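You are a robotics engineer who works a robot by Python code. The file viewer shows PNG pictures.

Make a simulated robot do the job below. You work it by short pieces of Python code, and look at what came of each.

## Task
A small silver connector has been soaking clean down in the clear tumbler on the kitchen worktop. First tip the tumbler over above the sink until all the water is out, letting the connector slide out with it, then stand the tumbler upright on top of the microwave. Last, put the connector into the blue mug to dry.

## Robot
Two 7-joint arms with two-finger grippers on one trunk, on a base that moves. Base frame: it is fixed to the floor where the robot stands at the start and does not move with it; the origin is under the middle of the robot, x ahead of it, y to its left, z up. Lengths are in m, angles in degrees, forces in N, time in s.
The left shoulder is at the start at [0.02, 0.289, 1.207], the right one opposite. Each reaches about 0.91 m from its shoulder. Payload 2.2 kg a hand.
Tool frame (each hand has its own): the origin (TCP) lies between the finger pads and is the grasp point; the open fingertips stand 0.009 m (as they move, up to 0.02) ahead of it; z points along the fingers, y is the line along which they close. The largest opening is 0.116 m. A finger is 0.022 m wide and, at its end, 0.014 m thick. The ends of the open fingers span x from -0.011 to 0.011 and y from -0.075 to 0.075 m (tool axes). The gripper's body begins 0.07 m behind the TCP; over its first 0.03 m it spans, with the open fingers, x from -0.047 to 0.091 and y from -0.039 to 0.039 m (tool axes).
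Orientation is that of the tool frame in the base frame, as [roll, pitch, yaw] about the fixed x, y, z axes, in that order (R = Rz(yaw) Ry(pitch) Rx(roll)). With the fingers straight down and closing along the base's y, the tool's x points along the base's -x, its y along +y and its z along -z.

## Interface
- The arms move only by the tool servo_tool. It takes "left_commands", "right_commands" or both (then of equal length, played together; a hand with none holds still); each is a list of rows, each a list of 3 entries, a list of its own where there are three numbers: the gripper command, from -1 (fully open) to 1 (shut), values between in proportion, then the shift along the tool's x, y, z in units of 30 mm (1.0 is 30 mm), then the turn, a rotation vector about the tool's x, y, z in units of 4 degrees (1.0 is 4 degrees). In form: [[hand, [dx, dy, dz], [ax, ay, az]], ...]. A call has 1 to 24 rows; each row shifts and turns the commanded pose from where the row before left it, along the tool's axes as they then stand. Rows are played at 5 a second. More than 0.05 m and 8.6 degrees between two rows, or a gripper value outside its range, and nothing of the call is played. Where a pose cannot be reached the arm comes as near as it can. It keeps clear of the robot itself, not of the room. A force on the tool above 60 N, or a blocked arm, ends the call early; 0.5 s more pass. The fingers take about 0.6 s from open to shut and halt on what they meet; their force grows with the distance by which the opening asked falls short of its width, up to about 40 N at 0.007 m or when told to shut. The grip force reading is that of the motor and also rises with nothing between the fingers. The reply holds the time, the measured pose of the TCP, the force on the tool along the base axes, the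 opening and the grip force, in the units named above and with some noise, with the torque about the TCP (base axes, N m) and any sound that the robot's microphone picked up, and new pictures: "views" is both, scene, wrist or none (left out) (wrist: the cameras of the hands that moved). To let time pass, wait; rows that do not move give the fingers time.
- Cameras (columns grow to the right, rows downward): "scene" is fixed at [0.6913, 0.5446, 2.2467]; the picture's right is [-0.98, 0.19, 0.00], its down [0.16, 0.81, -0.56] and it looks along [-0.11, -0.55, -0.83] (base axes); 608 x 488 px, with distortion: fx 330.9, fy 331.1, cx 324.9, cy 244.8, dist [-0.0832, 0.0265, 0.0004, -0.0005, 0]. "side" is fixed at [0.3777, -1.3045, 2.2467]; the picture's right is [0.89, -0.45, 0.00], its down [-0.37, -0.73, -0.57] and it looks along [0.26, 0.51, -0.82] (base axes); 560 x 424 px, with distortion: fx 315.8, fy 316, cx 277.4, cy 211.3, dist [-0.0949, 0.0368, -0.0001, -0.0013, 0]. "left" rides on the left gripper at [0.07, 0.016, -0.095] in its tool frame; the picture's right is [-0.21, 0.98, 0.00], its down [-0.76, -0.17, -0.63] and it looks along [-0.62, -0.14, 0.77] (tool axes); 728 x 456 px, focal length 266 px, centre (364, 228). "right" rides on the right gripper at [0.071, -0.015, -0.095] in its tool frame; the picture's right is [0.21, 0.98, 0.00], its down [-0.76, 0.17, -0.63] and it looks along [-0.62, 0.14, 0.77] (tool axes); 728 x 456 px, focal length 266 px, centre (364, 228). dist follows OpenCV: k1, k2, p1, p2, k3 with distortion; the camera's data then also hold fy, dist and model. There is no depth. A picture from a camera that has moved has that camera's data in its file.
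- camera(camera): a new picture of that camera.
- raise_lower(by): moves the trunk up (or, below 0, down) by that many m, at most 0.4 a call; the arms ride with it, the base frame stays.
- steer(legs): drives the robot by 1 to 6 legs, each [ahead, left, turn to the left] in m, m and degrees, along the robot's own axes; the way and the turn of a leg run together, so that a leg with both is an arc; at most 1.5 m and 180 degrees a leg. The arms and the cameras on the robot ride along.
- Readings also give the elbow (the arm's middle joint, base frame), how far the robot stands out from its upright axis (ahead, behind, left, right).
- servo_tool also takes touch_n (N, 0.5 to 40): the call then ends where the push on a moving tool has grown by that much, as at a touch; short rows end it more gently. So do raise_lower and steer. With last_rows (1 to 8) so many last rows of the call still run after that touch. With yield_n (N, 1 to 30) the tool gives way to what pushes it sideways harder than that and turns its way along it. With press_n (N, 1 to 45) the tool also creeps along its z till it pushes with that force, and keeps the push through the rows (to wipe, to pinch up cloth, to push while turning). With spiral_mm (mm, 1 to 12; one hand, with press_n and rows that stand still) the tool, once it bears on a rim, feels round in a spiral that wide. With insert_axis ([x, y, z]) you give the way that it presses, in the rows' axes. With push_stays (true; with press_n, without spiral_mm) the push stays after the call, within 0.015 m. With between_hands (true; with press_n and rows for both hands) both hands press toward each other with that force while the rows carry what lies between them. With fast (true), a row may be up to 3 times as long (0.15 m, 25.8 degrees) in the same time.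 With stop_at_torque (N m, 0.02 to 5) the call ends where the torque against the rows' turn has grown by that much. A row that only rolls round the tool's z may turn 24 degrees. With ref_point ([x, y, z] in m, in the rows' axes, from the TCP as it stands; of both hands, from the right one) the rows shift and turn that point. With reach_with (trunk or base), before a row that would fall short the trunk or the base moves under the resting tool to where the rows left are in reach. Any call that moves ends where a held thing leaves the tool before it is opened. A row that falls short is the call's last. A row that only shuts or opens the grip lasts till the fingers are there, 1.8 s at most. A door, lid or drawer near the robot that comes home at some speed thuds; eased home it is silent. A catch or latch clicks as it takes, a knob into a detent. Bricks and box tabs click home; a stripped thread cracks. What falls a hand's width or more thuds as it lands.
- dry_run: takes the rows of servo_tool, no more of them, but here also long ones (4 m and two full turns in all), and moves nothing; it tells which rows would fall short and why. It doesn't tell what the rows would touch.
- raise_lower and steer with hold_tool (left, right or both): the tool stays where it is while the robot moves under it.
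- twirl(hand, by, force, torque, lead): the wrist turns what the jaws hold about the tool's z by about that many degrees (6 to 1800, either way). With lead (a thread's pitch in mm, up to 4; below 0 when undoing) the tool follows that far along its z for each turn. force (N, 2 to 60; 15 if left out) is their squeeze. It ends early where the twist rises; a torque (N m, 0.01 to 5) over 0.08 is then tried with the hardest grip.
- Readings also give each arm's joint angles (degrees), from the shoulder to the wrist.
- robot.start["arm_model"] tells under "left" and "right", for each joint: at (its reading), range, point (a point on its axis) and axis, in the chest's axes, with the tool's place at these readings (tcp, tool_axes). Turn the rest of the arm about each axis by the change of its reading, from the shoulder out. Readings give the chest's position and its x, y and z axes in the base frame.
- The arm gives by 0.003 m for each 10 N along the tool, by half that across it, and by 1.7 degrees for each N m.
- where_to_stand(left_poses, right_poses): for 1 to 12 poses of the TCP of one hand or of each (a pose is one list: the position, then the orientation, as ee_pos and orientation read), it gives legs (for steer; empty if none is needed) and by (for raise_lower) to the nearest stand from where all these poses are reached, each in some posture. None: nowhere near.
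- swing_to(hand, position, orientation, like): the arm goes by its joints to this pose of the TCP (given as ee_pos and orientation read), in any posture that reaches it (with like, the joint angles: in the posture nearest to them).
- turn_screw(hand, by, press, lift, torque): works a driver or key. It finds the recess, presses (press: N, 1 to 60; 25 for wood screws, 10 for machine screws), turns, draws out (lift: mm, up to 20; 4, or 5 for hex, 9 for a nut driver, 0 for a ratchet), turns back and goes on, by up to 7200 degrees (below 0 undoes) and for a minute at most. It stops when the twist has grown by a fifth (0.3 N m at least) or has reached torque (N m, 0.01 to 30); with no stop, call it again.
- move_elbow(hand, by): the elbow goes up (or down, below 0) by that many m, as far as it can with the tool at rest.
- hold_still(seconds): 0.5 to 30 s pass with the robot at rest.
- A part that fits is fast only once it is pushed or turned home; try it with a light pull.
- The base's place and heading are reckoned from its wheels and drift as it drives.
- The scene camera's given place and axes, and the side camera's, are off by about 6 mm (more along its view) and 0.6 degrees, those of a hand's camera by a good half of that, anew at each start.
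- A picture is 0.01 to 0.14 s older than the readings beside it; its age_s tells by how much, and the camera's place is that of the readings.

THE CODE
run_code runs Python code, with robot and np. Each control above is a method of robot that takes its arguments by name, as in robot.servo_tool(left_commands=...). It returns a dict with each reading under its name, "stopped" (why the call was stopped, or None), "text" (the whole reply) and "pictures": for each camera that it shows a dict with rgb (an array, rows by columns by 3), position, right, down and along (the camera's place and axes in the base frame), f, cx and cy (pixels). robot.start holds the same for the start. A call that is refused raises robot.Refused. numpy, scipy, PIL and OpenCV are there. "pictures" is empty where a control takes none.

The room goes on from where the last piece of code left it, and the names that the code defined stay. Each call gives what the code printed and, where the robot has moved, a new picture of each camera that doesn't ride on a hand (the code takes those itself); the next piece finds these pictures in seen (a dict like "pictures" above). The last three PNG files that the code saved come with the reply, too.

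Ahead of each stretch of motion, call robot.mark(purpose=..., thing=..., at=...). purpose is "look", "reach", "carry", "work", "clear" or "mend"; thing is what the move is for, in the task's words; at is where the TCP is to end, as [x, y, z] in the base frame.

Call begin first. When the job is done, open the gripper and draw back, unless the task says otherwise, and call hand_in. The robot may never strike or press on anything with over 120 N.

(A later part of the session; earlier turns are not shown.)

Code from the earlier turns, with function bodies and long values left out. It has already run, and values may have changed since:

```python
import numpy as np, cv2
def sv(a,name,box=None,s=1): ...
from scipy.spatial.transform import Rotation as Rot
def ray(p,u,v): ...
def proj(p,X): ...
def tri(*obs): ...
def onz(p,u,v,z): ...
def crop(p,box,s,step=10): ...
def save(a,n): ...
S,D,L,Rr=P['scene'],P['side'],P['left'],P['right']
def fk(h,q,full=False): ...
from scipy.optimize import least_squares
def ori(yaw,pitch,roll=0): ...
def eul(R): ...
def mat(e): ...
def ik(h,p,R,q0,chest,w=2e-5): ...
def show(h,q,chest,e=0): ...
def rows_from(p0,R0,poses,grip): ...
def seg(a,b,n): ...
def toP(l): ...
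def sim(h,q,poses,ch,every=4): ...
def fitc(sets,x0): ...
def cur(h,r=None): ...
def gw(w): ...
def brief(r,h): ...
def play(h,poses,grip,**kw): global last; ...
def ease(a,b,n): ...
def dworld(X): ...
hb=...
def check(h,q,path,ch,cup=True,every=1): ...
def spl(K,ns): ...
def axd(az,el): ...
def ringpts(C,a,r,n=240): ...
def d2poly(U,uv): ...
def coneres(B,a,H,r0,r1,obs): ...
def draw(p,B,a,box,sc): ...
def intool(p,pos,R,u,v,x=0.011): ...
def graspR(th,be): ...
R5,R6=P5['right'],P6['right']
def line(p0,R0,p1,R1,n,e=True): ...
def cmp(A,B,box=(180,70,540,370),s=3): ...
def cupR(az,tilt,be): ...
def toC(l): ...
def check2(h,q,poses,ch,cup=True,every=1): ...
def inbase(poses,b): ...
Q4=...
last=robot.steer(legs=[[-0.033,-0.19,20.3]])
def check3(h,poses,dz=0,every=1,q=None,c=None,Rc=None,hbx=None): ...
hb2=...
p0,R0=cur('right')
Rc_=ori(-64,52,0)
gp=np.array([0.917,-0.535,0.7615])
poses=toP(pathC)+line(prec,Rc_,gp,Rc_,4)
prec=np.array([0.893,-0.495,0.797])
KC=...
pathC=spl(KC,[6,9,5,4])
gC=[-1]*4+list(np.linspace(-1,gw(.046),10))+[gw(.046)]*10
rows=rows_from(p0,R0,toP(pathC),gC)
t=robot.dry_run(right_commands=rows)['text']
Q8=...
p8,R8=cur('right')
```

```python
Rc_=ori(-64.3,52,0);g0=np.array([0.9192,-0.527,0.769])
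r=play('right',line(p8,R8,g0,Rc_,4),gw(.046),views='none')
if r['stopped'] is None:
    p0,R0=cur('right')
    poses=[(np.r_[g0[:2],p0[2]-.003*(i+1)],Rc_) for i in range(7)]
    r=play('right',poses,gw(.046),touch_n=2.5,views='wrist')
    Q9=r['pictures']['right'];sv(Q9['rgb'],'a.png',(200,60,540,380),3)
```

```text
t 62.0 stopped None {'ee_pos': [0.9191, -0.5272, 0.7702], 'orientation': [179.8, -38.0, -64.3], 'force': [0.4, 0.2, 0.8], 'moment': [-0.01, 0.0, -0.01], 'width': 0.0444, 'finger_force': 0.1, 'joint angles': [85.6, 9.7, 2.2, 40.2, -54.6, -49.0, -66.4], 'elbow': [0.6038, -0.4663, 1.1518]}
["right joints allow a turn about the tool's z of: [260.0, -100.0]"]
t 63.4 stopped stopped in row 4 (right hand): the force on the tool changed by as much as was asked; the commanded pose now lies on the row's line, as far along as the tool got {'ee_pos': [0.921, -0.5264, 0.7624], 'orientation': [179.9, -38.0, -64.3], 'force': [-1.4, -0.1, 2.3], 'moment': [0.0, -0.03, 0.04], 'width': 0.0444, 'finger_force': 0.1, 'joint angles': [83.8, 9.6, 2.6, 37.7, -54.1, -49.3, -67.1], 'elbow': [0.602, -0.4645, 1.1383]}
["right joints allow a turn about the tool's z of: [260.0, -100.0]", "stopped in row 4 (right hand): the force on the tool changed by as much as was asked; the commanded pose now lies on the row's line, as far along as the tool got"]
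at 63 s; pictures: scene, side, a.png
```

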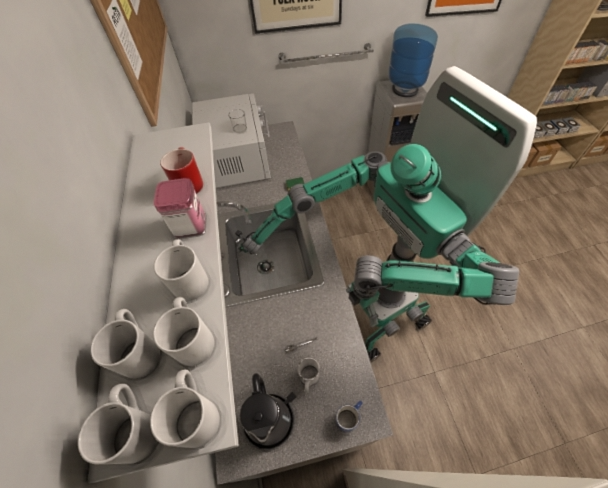

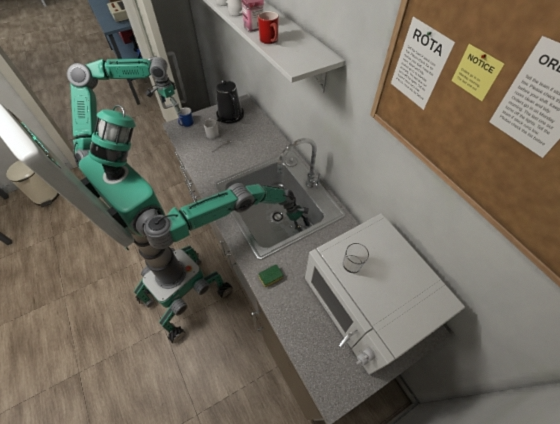

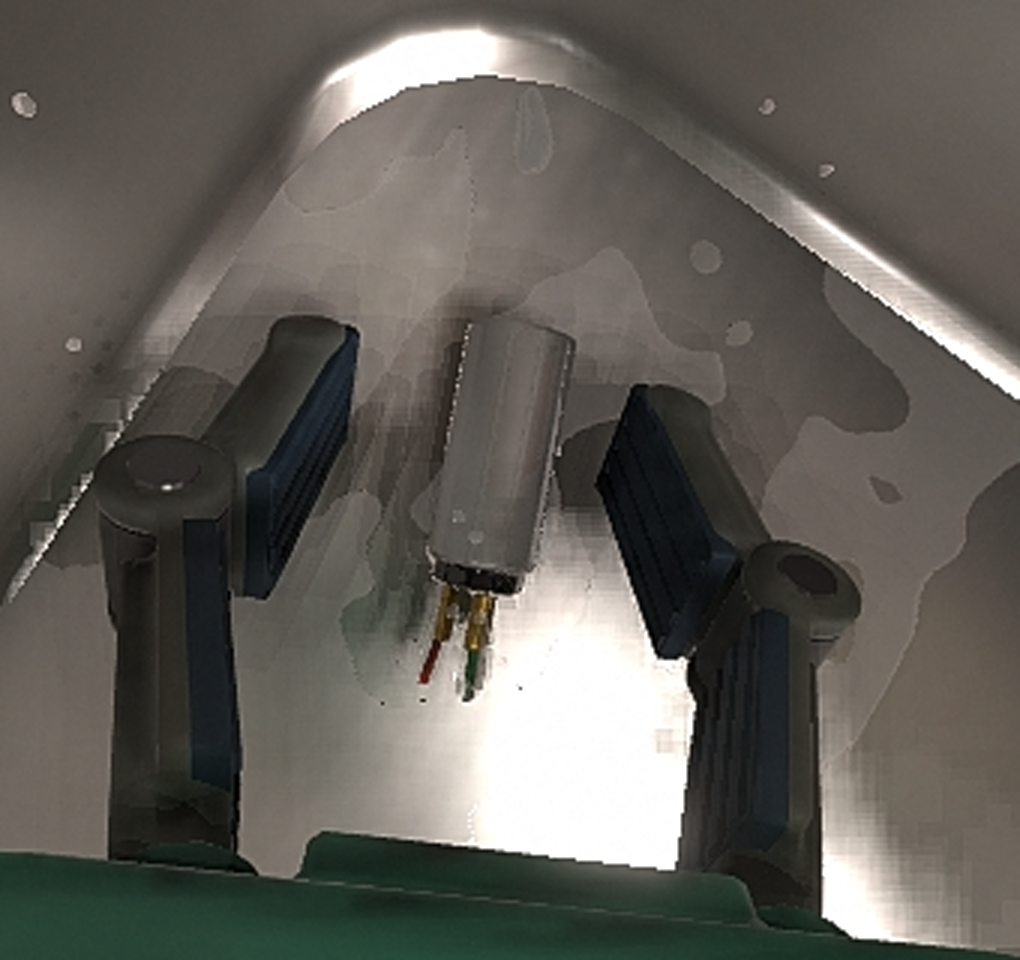

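```python
p9,R9=cur('right')
X,e=tri((Q8,346,181),(Q9,359,253));print(X,e,R9.T@(X-p9))
X2,e=tri((Q8,331,211),(Q9,341,287));print(X2,e)
if 0.743<X[2]<0.757:
    GC=gw(.0155)
    pu=p9+[0,0,.0015]
    r=play('right',[(pu,R9)]*7,[gw(.04),gw(.031),gw(.023)]+[GC]*4,views='wrist')
    Q10=r['pictures']['right'];sv(Q10['rgb'],'a.png',(200,60,540,380),3)
```

```text
[ 0.9126 -0.5116  0.7578] [0.0, 0.0] [-0.01621142  0.00116281 -0.00682625]
[ 0.9095 -0.4926  0.7515] [0.0005, 0.0005]
at 63 s; pictures: none, as the robot has not moved
```

```python
GC=gw(.0155)
pu=p9+[0,0,.0015]
r=play('right',[(pu,R9)]*7,[gw(.04),gw(.031),gw(.023)]+[GC]*4,views='wrist')
Q10=r['pictures']['right'];sv(Q10['rgb'],'a.png',(200,60,540,380),3)
```

```text
t 66.0 stopped None {'ee_pos': [0.9211, -0.5259, 0.7649], 'orientation': [-179.6, -37.8, -64.1], 'force': [-0.2, 0.2, 0.0], 'mean force': [-0.05, -0.03, -0.33], 'moment': [-0.01, -0.02, 0.01], 'width': 0.0174, 'finger_force': 18.7, 'joint angles': [84.9, 9.6, 2.1, 39.8, -54.6, -48.1, -66.3], 'elbow': [0.6044, -0.469, 1.1467]}
["right joints allow a turn about the tool's z of: [260.0, -100.0]"]
at 66 s; pictures: scene, side, a.png
```

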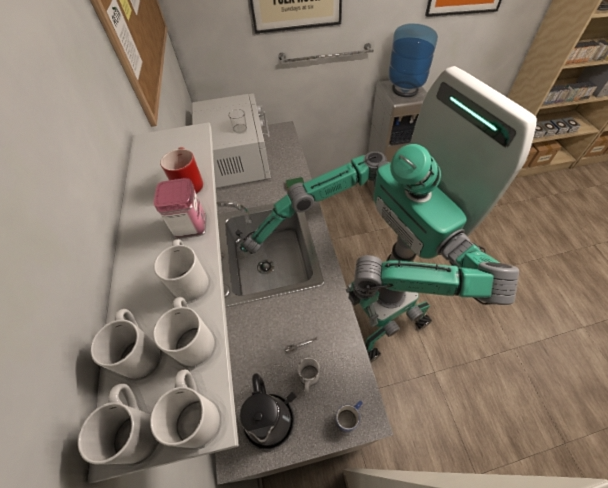

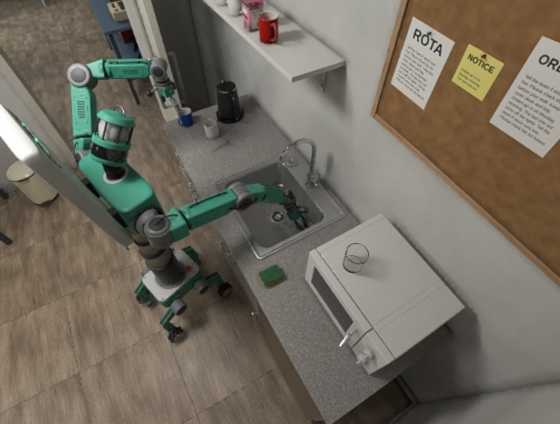

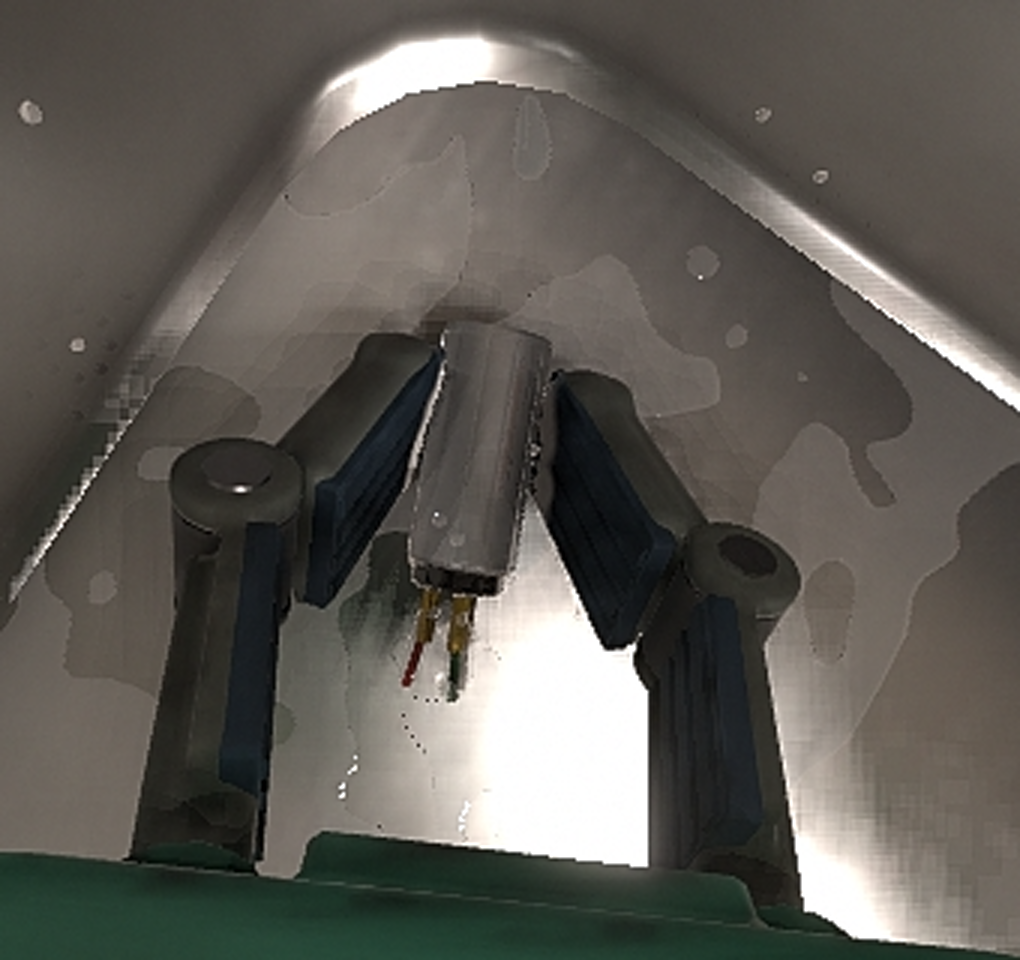

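```python
p10,R10=cur('right')
print([intool(Q10,p10,R10,*uv) for uv in [(347,176),(306.7,220.7),(386,184),(424,239)]])
robot.mark(purpose='carry',thing='silver connector',at=[0.597,0.42,0.98])
KO=[np.r_[p10,-64.2,52,0],[0.905,-0.515,0.787,-64,53,0],[0.76,-0.485,0.82,-58,60,0]]
pathO=spl(KO,[4,8])
check3('right',toP(pathO),every=2,hbx=hb2)
r=play('right',toP(pathO),GC,views='wrist')
Q11=r['pictures']['right'];save(cmp(Q10,Q11,(250,130,490,340),4),'a.png')
```

```text
[array([ 0.011 , -0.0092,  0.0162]), array([ 0.011 , -0.0218, -0.0214]), array([0.011 , 0.0096, 0.0158]), array([ 0.011 ,  0.0219, -0.0206])]
1 [ 86   9   2  41 -54 -49 -66] e0.000 fore 0.106 handax 0.111 body 0.031 p [ 0.916 -0.522  0.774] w [ 0.86 -0.41  0.94] el [ 0.61 -0.46  1.15]
3 [ 91   8   1  49 -55 -47 -63] e0.000 fore 0.094 handax 0.121 body 0.041 p [ 0.905 -0.515  0.787] w [ 0.85 -0.4   0.95] el [ 0.61 -0.46  1.18]
5 [ 97   7  -1  62 -57 -42 -57] e0.000 fore 0.094 handax 0.122 body 0.069 p [ 0.875 -0.507  0.798] w [ 0.82 -0.4   0.97] el [ 0.61 -0.45  1.22]
7 [104   3  -4  78 -61 -34 -49] e0.000 fore 0.113 handax 0.127 body 0.077 p [ 0.826 -0.497  0.808] w [ 0.77 -0.4   0.98] el [ 0.6  -0.43  1.27]
9 [109  -1  -7  91 -64 -26 -41] e0.000 fore 0.138 handax 0.129 body 0.073 p [ 0.78  -0.489  0.817] w [ 0.73 -0.4   0.99] el [ 0.58 -0.41  1.3 ]
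11 [111  -4  -8  95 -66 -23 -38] e0.000 fore 0.126 handax 0.111 body 0.053 p [ 0.76  -0.485  0.82 ] w [ 0.7 -0.4  1. ] el [ 0.57 -0.4   1.31]
t 69.5 stopped None {'ee_pos': [0.7585, -0.4846, 0.8194], 'orientation': [179.8, -29.7, -57.9], 'force': [-0.2, 0.0, -0.5], 'moment': [0.03, -0.01, -0.02], 'width': 0.0174, 'finger_force': 19.2, 'joint angles': [111.3, -3.4, -8.0, 96.2, -66.2, -22.5, -37.2], 'elbow': [0.5743, -0.399, 1.3136]}
["right joints allow a turn about the tool's z of: [200.0, -140.0]"]
at 70 s; pictures: scene, side, a.png
```

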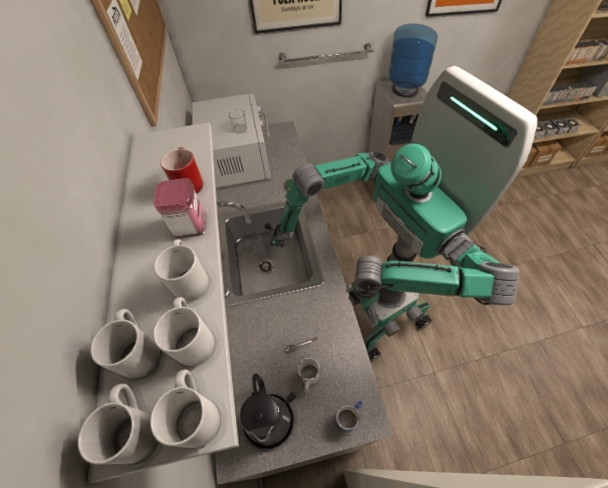

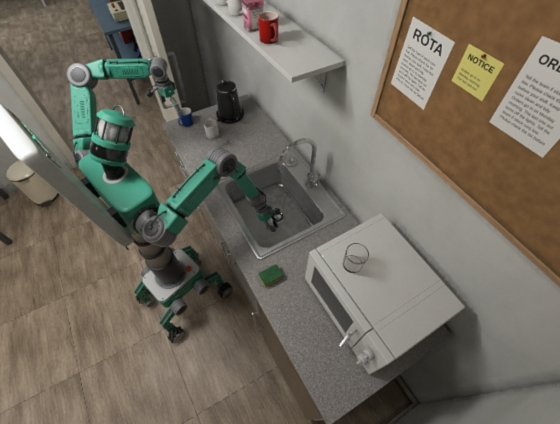

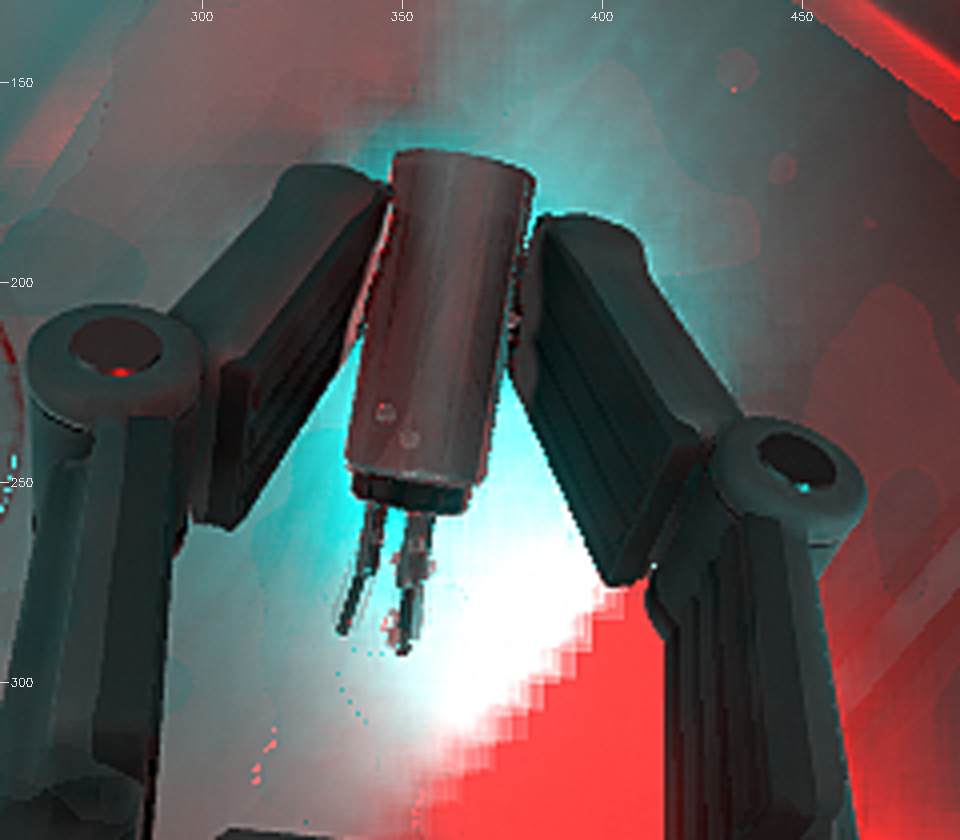

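```python
def vplane(p,uv):
    c,d=ray(p,*uv);return c[:2],d[:2]/np.linalg.norm(d[:2])
def isect(a,b):
    t=np.linalg.solve(np.c_[a[1],-b[1]],b[0]-a[0]);return (a[0]+a[1]*t[0]).round(3)
print('tall unit edge',isect(vplane(L,(630,133)),vplane(Rr,(680,285))),isect(vplane(L,(630,133)),vplane(D,(168,85))))
print('floor pts',onz(Rr,535,126,0),onz(Rr,665,150,0),'bin',onz(D,42,200,0),'door jamb',onz(D,62,122,0),onz(D,20,110,0), onz(D,150,110,0))
print('knuckle',intool(Q11,*cur('right'),256.5,218),intool(Q11,*cur('right'),466,252),'tip outer',intool(Q11,*cur('right'),319,178))
rimM=[(461.5,152),(470,131),(498,118.5),(519.5,137),(512,158),(483,173.5),(466,166)]
for z in (.99,1.0):
    X=np.array([onz(L,*uv,z) for uv in rimM]);s=least_squares(lambda x:np.hypot(X[:,0]-x[0],X[:,1]-x[1])-x[2],[.6,.42,.04]);print('mug',z,s.x.round(4))
p0,R0=cur('right')
KM=[np.r_[p0,-58,60,0],[0.735,-0.44,0.95,-75,72,0],[0.725,-0.25,1.11,-115,92,0]]
pathM=spl(KM,[6,10])
q=check3('right',toP(pathM),every=2,hbx=hb2)
b0=np.array(last['robot x, y, heading']);b2=np.array([0.04,0.05,45])
def Rz_(a): return Rot.from_euler('z',a,degrees=True).as_matrix()
rel=Rz_(b0[2]).T@(KM[-1][:3]-np.r_[b0[:2],0]);pa=Rz_(b2[2])@rel+np.r_[b2[:2],0];print('after',pa)
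check3('right',toP(spl([np.r_[pa,-90.5,92,0],[0.597,0.41,1.07,-95,100,0],[0.597,0.41,1.0,-95,100,0]],[4,2])),q=q,c=np.r_[b2[:2]+.003,1.207],Rc=Rz_(b2[2]),hbx=hb2)
th_=np.radians(b2[2]-b0[2]);V=np.array([[np.sin(th_),np.cos(th_)-1],[1-np.cos(th_),np.sin(th_)]])/th_
leg=np.linalg.solve(V,(Rz_(b0[2]).T@np.r_[b2[:2]-b0[:2],0])[:2]);print('leg',leg,np.degrees(th_))
lrel=Rz_(b0[2]).T@(np.array(last['left_ee_pos'])-np.r_[b0[:2],0])
for t in np.linspace(.2,1,5):
    a=th_*t;Vt=np.array([[np.sin(a),np.cos(a)-1],[1-np.cos(a),np.sin(a)]])/a
    b=Rz_(b0[2])@np.r_[Vt@(leg*t),0]+np.r_[b0[:2],0];Rb=Rz_(b0[2]+np.degrees(a))
    print('base',b.round(2),'wheel',(b+Rb@[.225,-.205,0]).round(2),'R',(b+Rb@rel).round(2),'L',(b+Rb@lrel).round(2),'Lelbow',(b+Rb@[.2,.455,0]).round(2))
print(robot.dry_run(right_commands=rows_from(p0,R0,toP(pathM),GC))['text'])
sv(D['rgb'],'a.png',(0,0,260,220),4)
```

```text
tall unit edge [0.587 0.557] [0.556 0.506]
floor pts [ 0.5608  0.7956 -0.    ] [0.523  1.5766 0.    ] bin [-0.8024  1.1903  0.    ] door jamb [-0.5341  2.2961  0.    ] [-0.9832  2.7903  0.    ] [0.4248 2.01   0.    ]
knuckle [ 0.011  -0.0403 -0.0245] [ 0.011   0.0358 -0.024 ] tip outer [ 0.011  -0.0237  0.0096]
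mug 0.99 [0.5965 0.4166 0.0401]
mug 1.0 [0.5915 0.4128 0.039 ]
1 [115   0  -4  97 -63 -26 -41] e0.000 fore 0.146 handax 0.117 body 0.058 p [ 0.753 -0.478  0.845] w [ 0.71 -0.39  1.03] el [ 0.57 -0.42  1.34]
3 [124   6   2 100 -55 -34 -46] e0.000 fore 0.124 handax 0.123 body 0.070 p [ 0.743 -0.461  0.9  ] w [ 0.71 -0.39  1.09] el [ 0.56 -0.46  1.39]
5 [130  10   7 100 -48 -41 -48] e0.000 fore 0.119 handax 0.112 body 0.067 p [ 0.735 -0.44   0.95 ] w [ 0.72 -0.38  1.15] el [ 0.55 -0.49  1.42]
7 [134  12  11  98 -41 -48 -46] e0.000 fore 0.117 handax 0.109 body 0.062 p [ 0.732 -0.407  0.991] w [ 0.73 -0.36  1.19] el [ 0.54 -0.5   1.44]
9 [136  11  15  94 -32 -53 -39] e0.000 fore 0.133 handax 0.119 body 0.065 p [ 0.729 -0.358  1.033] w [ 0.73 -0.33  1.24] el [ 0.53 -0.5   1.45]
11 [138   8  18  90 -25 -55 -31] e0.000 fore 0.166 handax 0.144 body 0.086 p [ 0.727 -0.307  1.072] w [ 0.73 -0.3   1.28] el [ 0.51 -0.48  1.46]
13 [139   6  20  87 -20 -56 -24] e0.000 fore 0.196 handax 0.172 body 0.109 p [ 0.726 -0.266  1.099] w [ 0.72 -0.27  1.31] el [ 0.5  -0.47  1.47]
15 [140   4  21  85 -19 -56 -21] e0.000 fore 0.210 handax 0.185 body 0.120 p [ 0.725 -0.25   1.11 ] w [ 0.72 -0.26  1.32] el [ 0.5  -0.46  1.47]
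after [0.57070606 0.31713249 1.11      ]
0 [138   4  21  82 -18 -57 -21] e0.000 fore 0.402 handax 0.319 body 0.224 p [0.575 0.332 1.107] w [0.57 0.32 1.31] el [0.46 0.04 1.46]
1 [134   2  22  76 -17 -56 -20] e0.000 fore 0.393 handax 0.310 body 0.215 p [0.584 0.364 1.098] w [0.58 0.34 1.3 ] el [0.46 0.06 1.44]
2 [129   1  22  70 -17 -55 -19] e0.000 fore 0.379 handax 0.297 body 0.201 p [0.593 0.395 1.086] w [0.59 0.36 1.29] el [0.47 0.08 1.42]
3 [126   0  22  67 -16 -53 -19] e0.000 fore 0.362 handax 0.281 body 0.185 p [0.597 0.41  1.07 ] w [0.59 0.37 1.27] el [0.47 0.09 1.4 ]
4 [123  -1  22  68 -17 -49 -18] e0.000 fore 0.323 handax 0.242 body 0.146 p [0.597 0.41  1.031] w [0.59 0.37 1.24] el [0.47 0.1  1.38]
5 [121  -1  21  69 -17 -46 -18] e0.000 fore 0.292 handax 0.211 body 0.115 p [0.597 0.41  1.   ] w [0.59 0.37 1.2 ] el [0.48 0.1  1.37]
leg [0.09869812 0.32350561] 24.5
base [ 0.12 -0.21  0.  ] wheel [ 0.42 -0.29  0.  ] R [ 0.71 -0.13  1.11] L [0.45 0.23 1.26] Lelbow [0.11 0.29 0.  ]
base [ 0.11 -0.14  0.  ] wheel [ 0.41 -0.2   0.  ] R [ 0.69 -0.02  1.11] L [0.4  0.33 1.26] Lelbow [0.05 0.35 0.  ]
base [ 0.09 -0.07  0.  ] wheel [ 0.4  -0.11  0.  ] R [0.66 0.1  1.11] L [0.34 0.42 1.26] Lelbow [-0.01  0.41  0.  ]
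base [ 0.07 -0.01  0.  ] wheel [ 0.37 -0.02  0.  ] R [0.62 0.21 1.11] L [0.27 0.5  1.26] Lelbow [-0.07  0.47  0.  ]
base [0.04 0.05 0.  ] wheel [0.34 0.06 0.  ] R [0.57 0.32 1.11] L [0.2  0.57 1.26] Lelbow [-0.14  0.51  0.  ]
every row is in reach
at 70 s; pictures: scene, side, a.png
```

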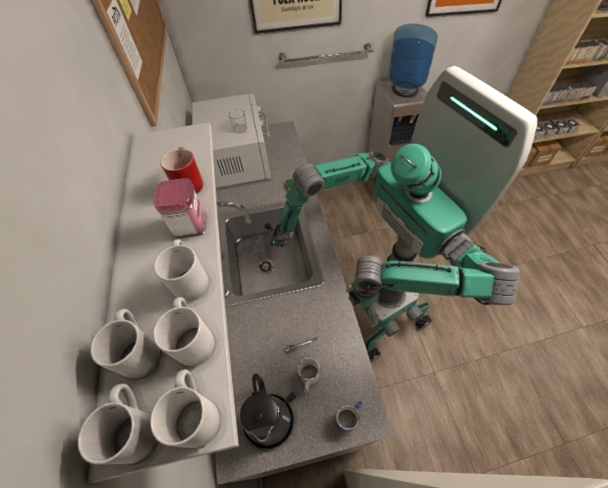

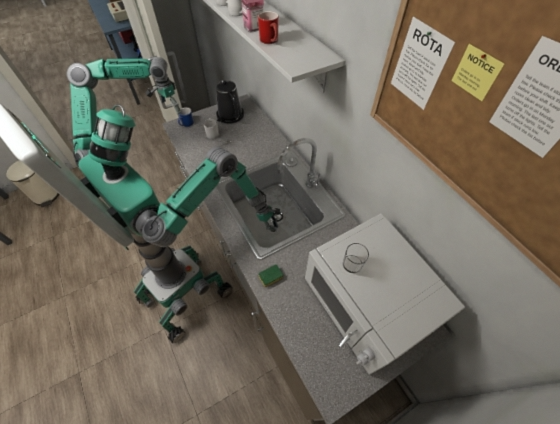

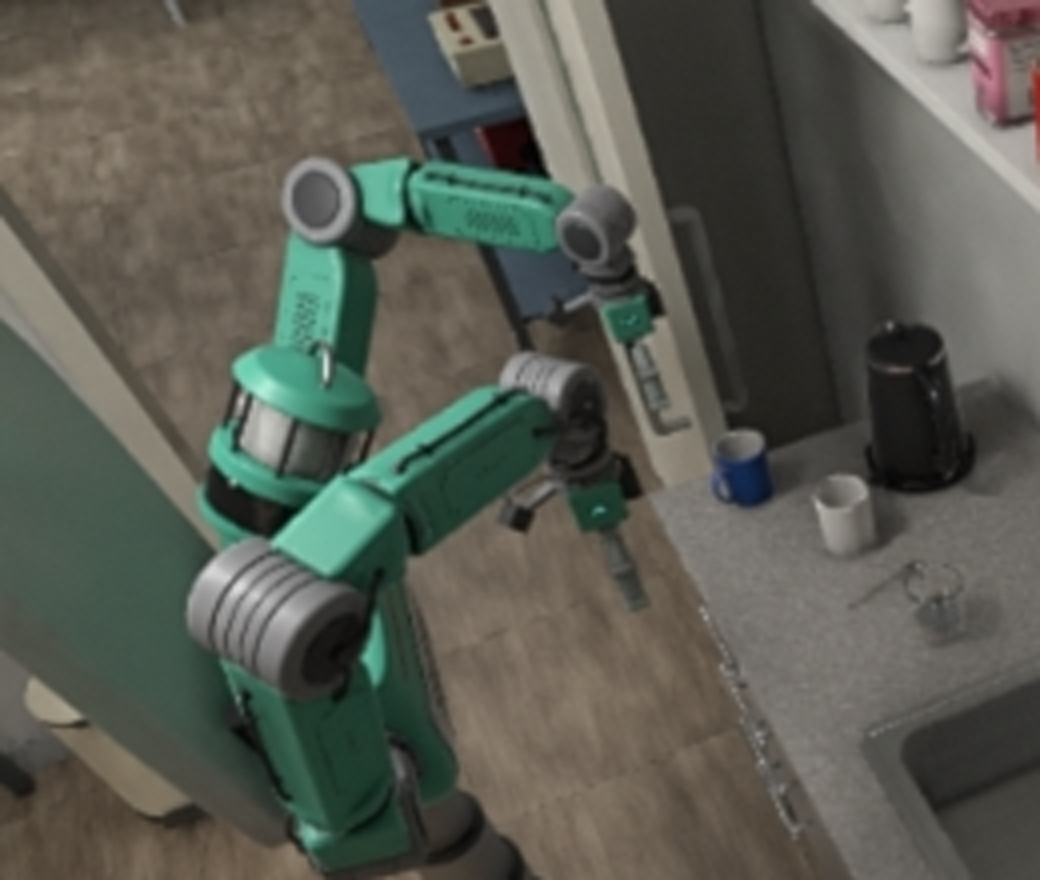

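```python
rows=rows_from(p0,R0,toP(pathM),GC)
print(max(np.linalg.norm(x[1])*.03 for x in rows),max(np.linalg.norm(x[2])*4 for x in rows))
r=play('right',toP(pathM),GC,views='wrist')
Q12=r['pictures']['right']
if r['stopped'] is None and r['right_width']>0.016:
    last=robot.steer(legs=[[float(leg[0]),float(leg[1]),24.5]]);brief(last,'right');print(last['robot x, y, heading'])
    Q13=robot.camera(camera='right')['pictures']['right']
    sv(Q13['rgb'],'a.png',None,2);sv(Q12['rgb'],'b.png',None,2)
    L13=robot.camera(camera='left')['pictures']['left'];sv(L13['rgb'],'c.png',None,2)
```

```text
0.03321075109565035 5.967092749765061
t 73.2 stopped None {'ee_pos': [0.7255, -0.2487, 1.1089], 'orientation': [-179.9, 1.9, -115.2], 'force': [-0.9, 1.1, -0.4], 'moment': [0.01, -0.01, 0.02], 'width': 0.0174, 'finger_force': 19.4, 'joint angles': [140.5, 4.0, 20.2, 86.4, -17.8, -56.0, -21.1], 'elbow': [0.494, -0.4631, 1.4719]}
["right joints allow a turn about the tool's z of: [120.0, -180.0]"]
t 76.0 stopped None {'ee_pos': [0.5644, 0.326, 1.108], 'orientation': [-179.7, 1.7, -90.2], 'force': [0.5, 0.1, -0.1], 'moment': [0.01, -0.02, 0.0], 'width': 0.0174, 'finger_force': 19.4, 'joint angles': [140.5, 3.8, 20.1, 86.3, -17.9, -56.1, -21.0], 'elbow': [0.4459, 0.0389, 1.4717]}
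[]
[0.0368, 0.0549, 45.4]
at 76 s; pictures: scene, side, a.png, b.png, c.png
```

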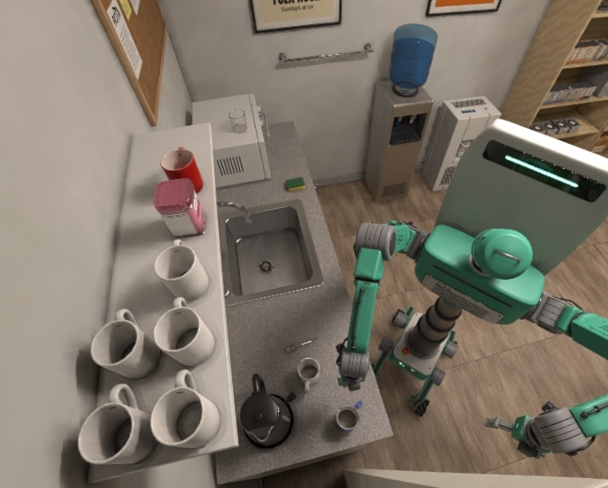

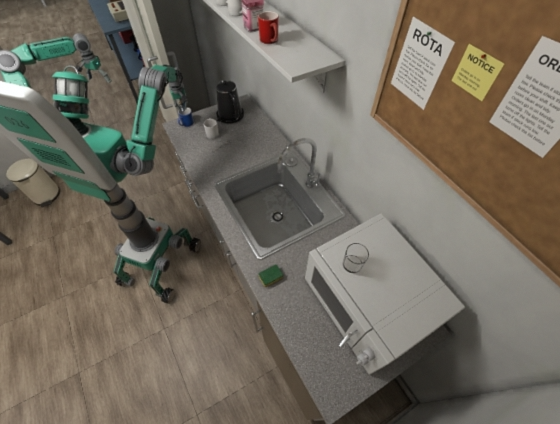

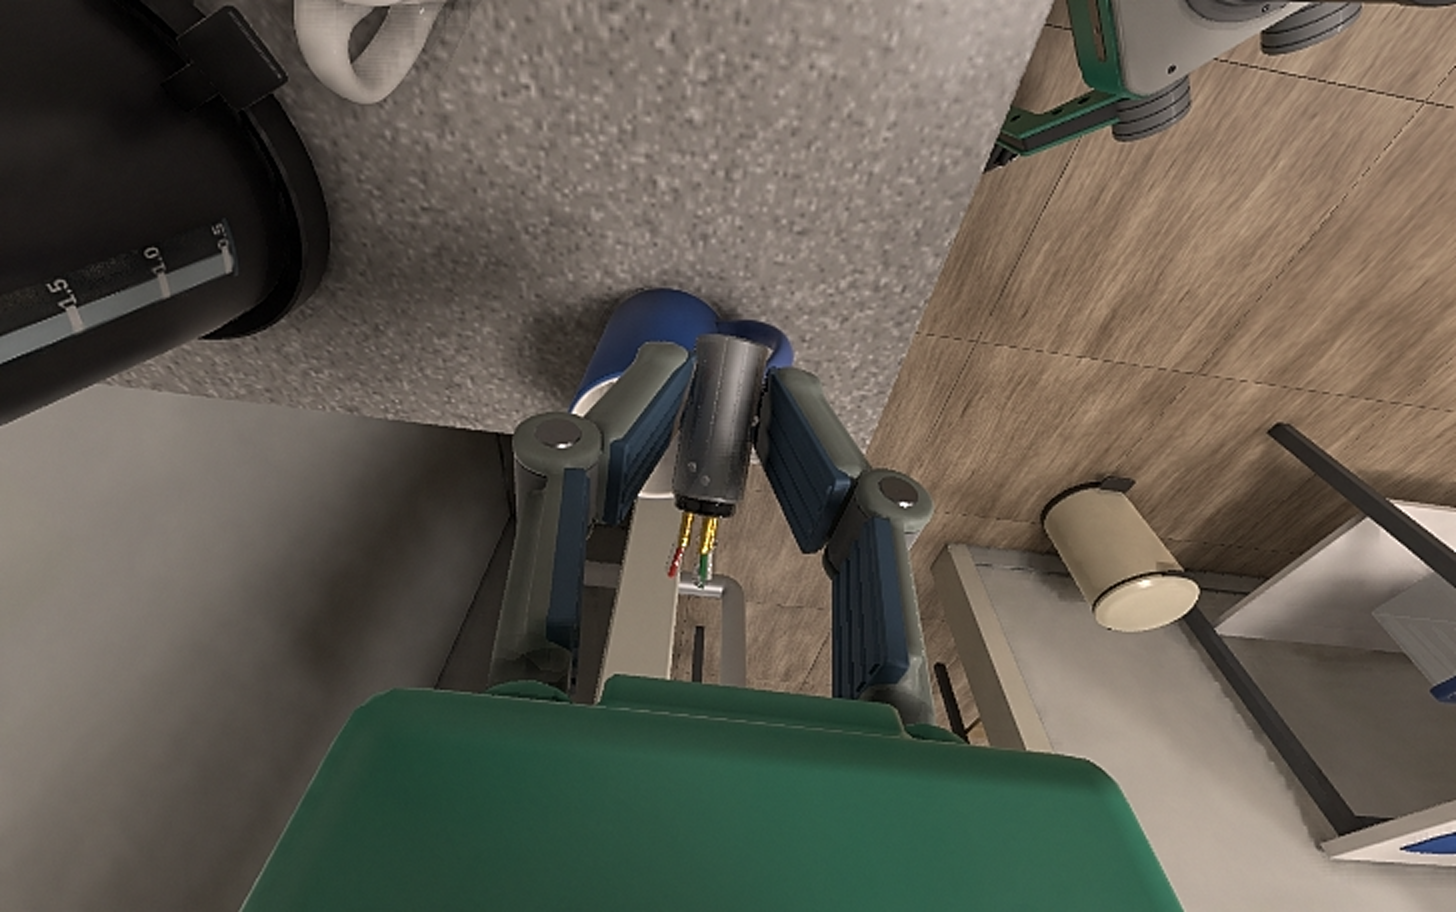

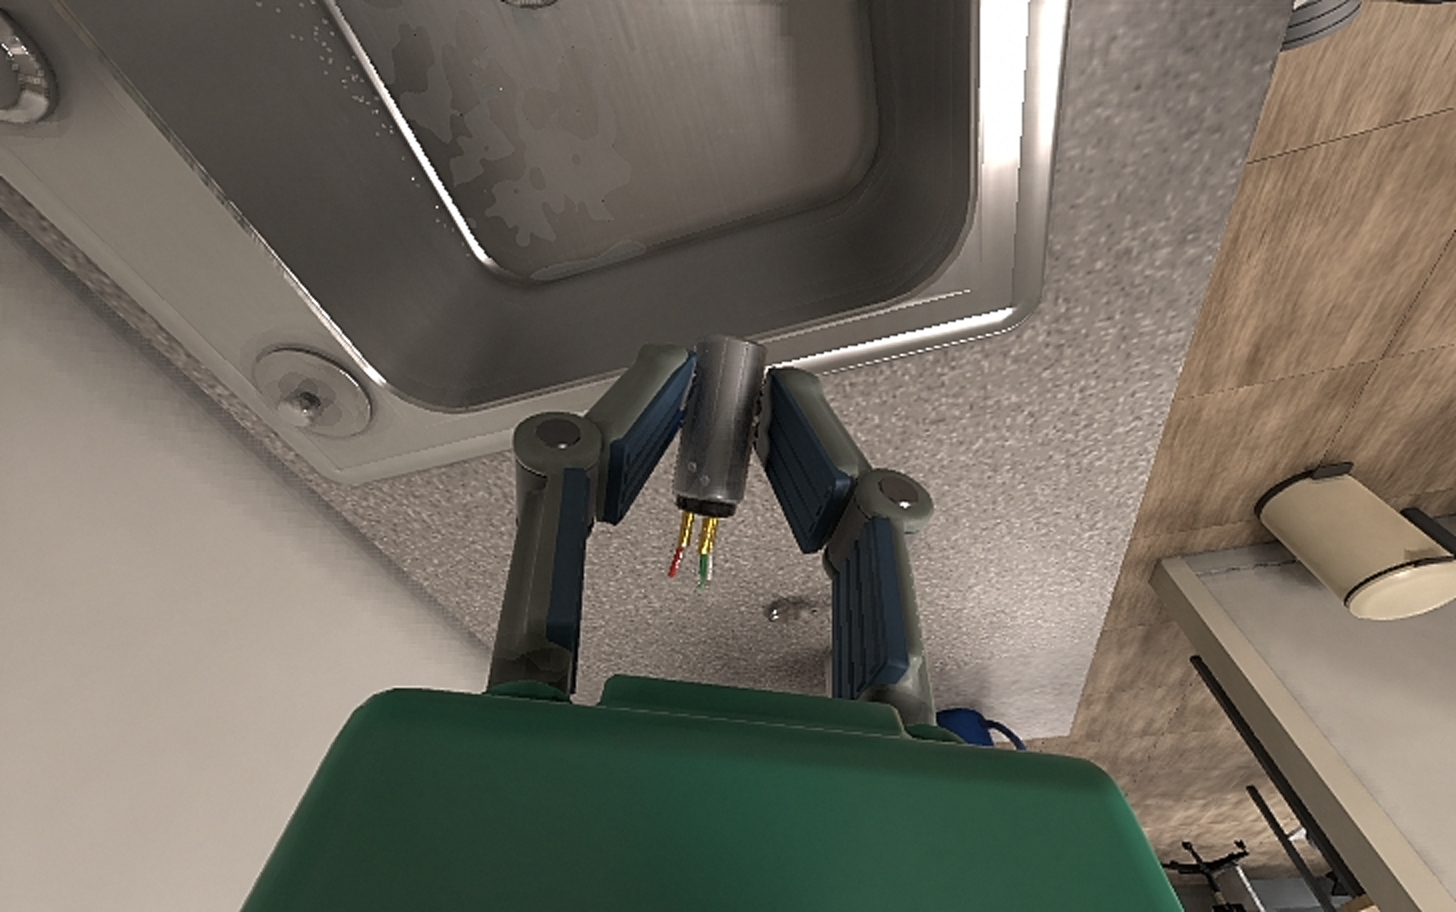

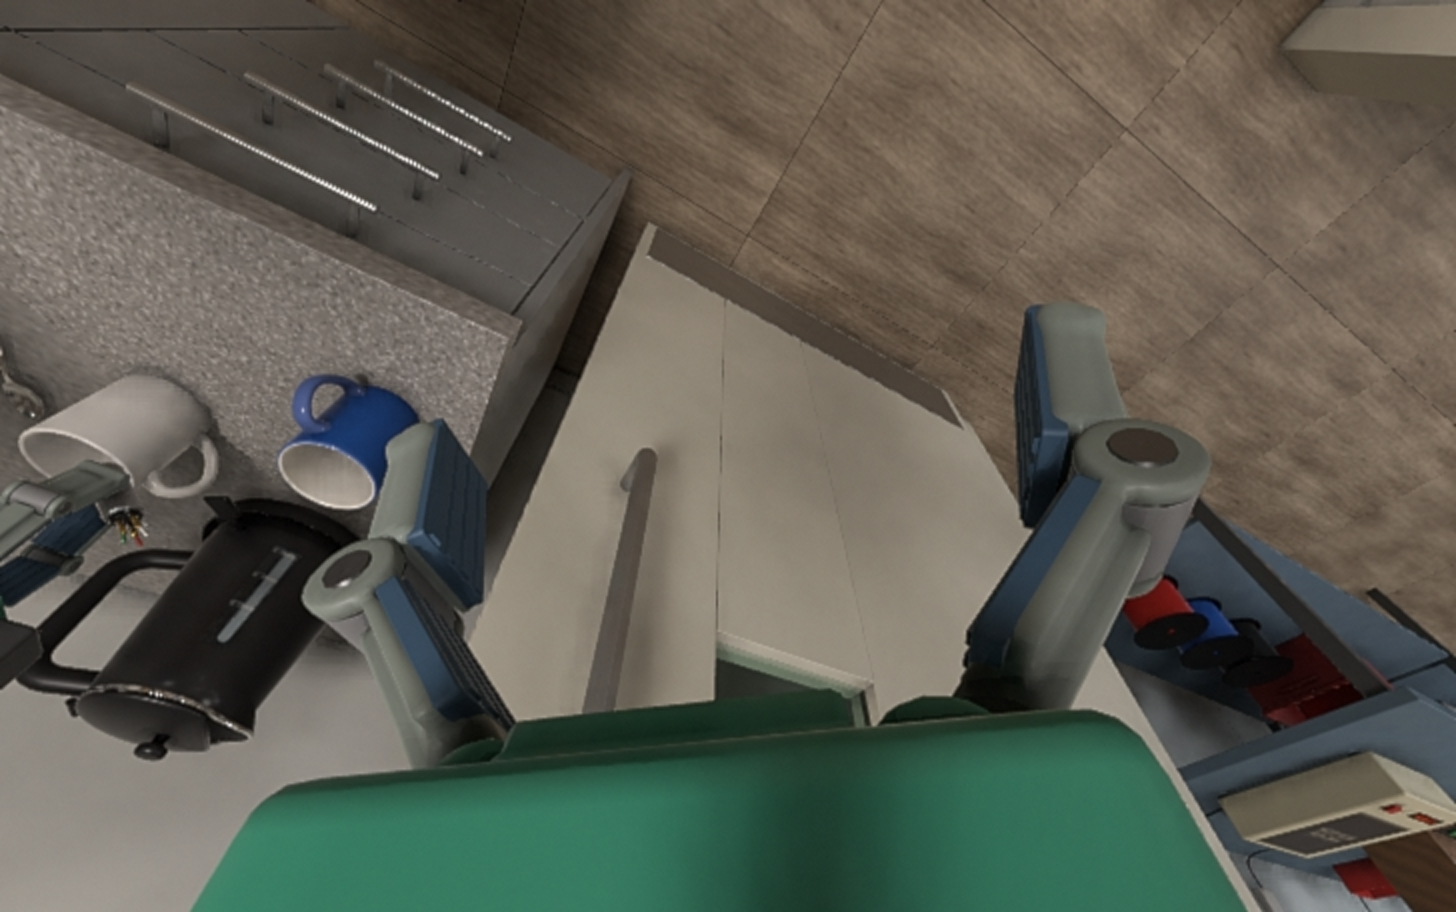

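```python
save(crop(Q13,(270,135,410,260),7,10),'a.png')
save(crop(L13,(130,180,220,265),10,10),'b.png')
for z in (.99,1.0):
    print(z,proj(Q13,[0.595,0.415,z]),proj(L13,[0.595,0.415,z]))
```

```text
0.99 [[318.89113514 205.94109364]] [[168.16659986 237.46559384]]
1.0 [[317.44599117 212.09864774]] [[164.97071379 241.1365072 ]]
at 76 s; pictures: a.png, b.png
```

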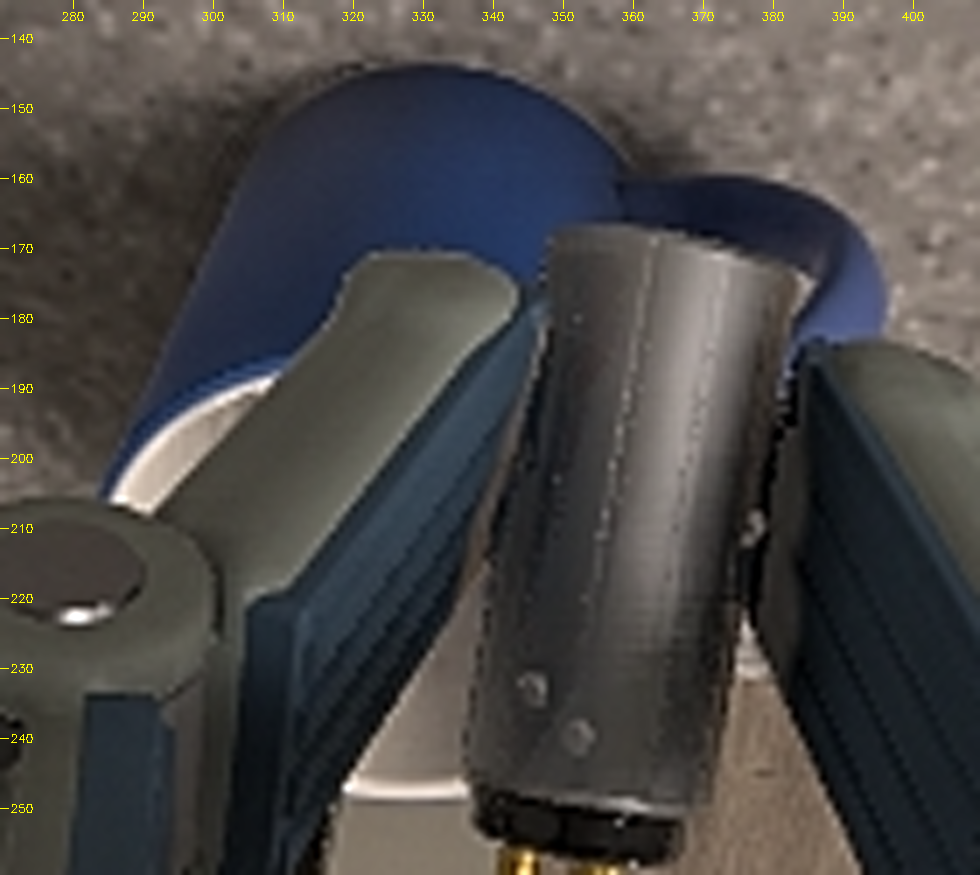

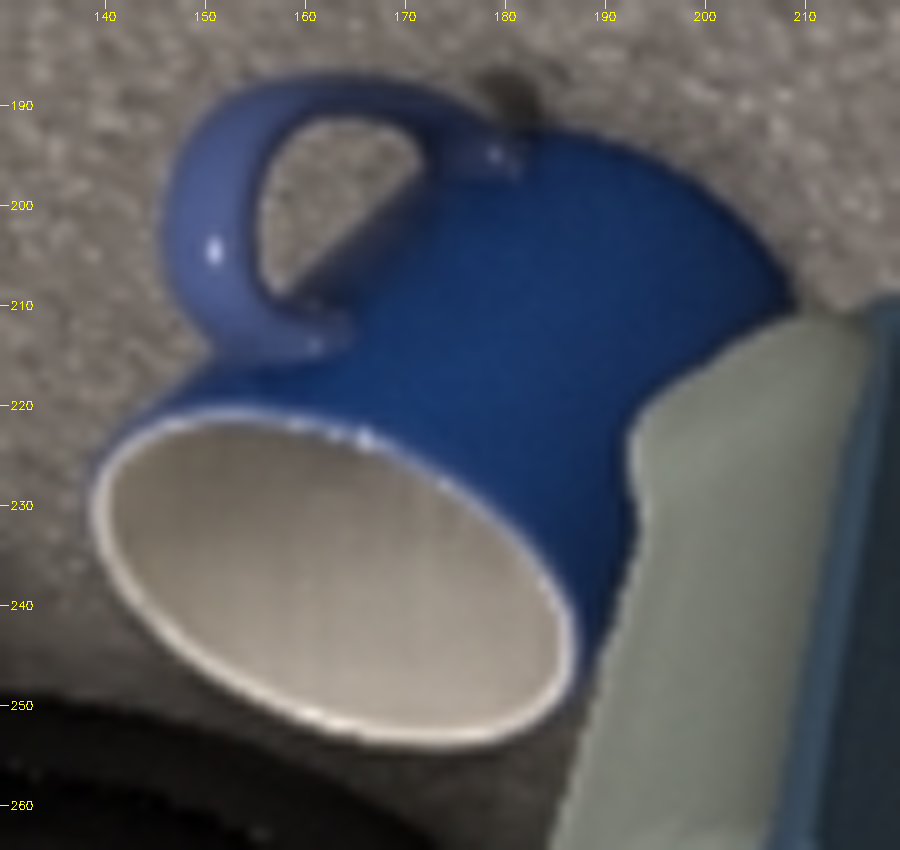

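```python
sets=[(Q13,[(286,205),(294,195),(307,188.5),(320,247),(335,248)]),(L13,[(139.5,230),(143,223.5),(153,220.7),(166,223.3),(180,233),(186.5,244),(183,251.5),(173,253.3),(161,251),(146,242)])]
M,e=fitc(sets,[.595,.415,.995,.039]);print(M,e)
for st_ in sets:
    X=np.array([onz(st_[0],*uv,M[2]) for uv in st_[1]]);s=least_squares(lambda x:np.hypot(X[:,0]-x[0],X[:,1]-x[1])-x[2],[.6,.42,.04]);print(s.x.round(4))
p0,R0=cur('right')
Rm=ori(-90,102,0)
# connector in the tool frame
dC=R10.T@axd(-64.3,0);cC=R10.T@(np.array([0.9222,-0.533,0.7505])-p10);cC[1]=0
ends=np.array([cC+dC*.02,cC-dC*.02,cC-dC*.044]);print(dC,cC);print('ends rel',(ends@Rm.T).round(4))
tips=np.array([[x,y,z] for x in(-.011,.011) for y,z in((.024,.016),(-.024,.016))]);print((tips@Rm.T).round(3))
```

```text
[0.5815 0.4145 1.0059 0.0385] 0.0041
[0.5869 0.4186 0.0377]
[0.5805 0.4137 0.0374]
[0.7901502  0.0077694  0.61286401] [-0.0033996   0.          0.01557215]
ends rel [[-0.0002 -0.0063 -0.0298]
 [ 0.0002  0.0195  0.0008]
 [ 0.0003  0.035   0.0191]]
[[-0.024  0.014 -0.013]
 [ 0.024  0.014 -0.013]
 [-0.024 -0.007 -0.018]
 [ 0.024 -0.007 -0.018]]
at 76 s; pictures: none, as the robot has not moved
```

```python
pa=np.array([0.586,0.409,1.052])
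r=play('right',line(p0,R0,pa,Rm,7),GC,views='wrist')
Q14=robot.camera(camera='right')['pictures']['right'];L14=robot.camera(camera='left')['pictures']['left']
save(crop(Q14,(250,100,480,300),5,10),'a.png')
save(crop(L14,(90,180,220,300),8,10),'b.png')
```

```text
t 77.8 stopped None {'ee_pos': [0.5882, 0.408, 1.0523], 'orientation': [-179.7, 12.1, -90.1], 'force': [1.0, -0.4, -0.1], 'moment': [0.0, -0.01, -0.02], 'width': 0.0174, 'finger_force': 19.0, 'joint angles': [128.1, 2.0, 22.4, 74.4, -17.0, -46.6, -22.6], 'elbow': [0.4718, 0.0787, 1.4137]}
["right joints allow a turn about the tool's z of: [160.0, -170.0]"]
at 78 s; pictures: scene, side, a.png, b.png
```

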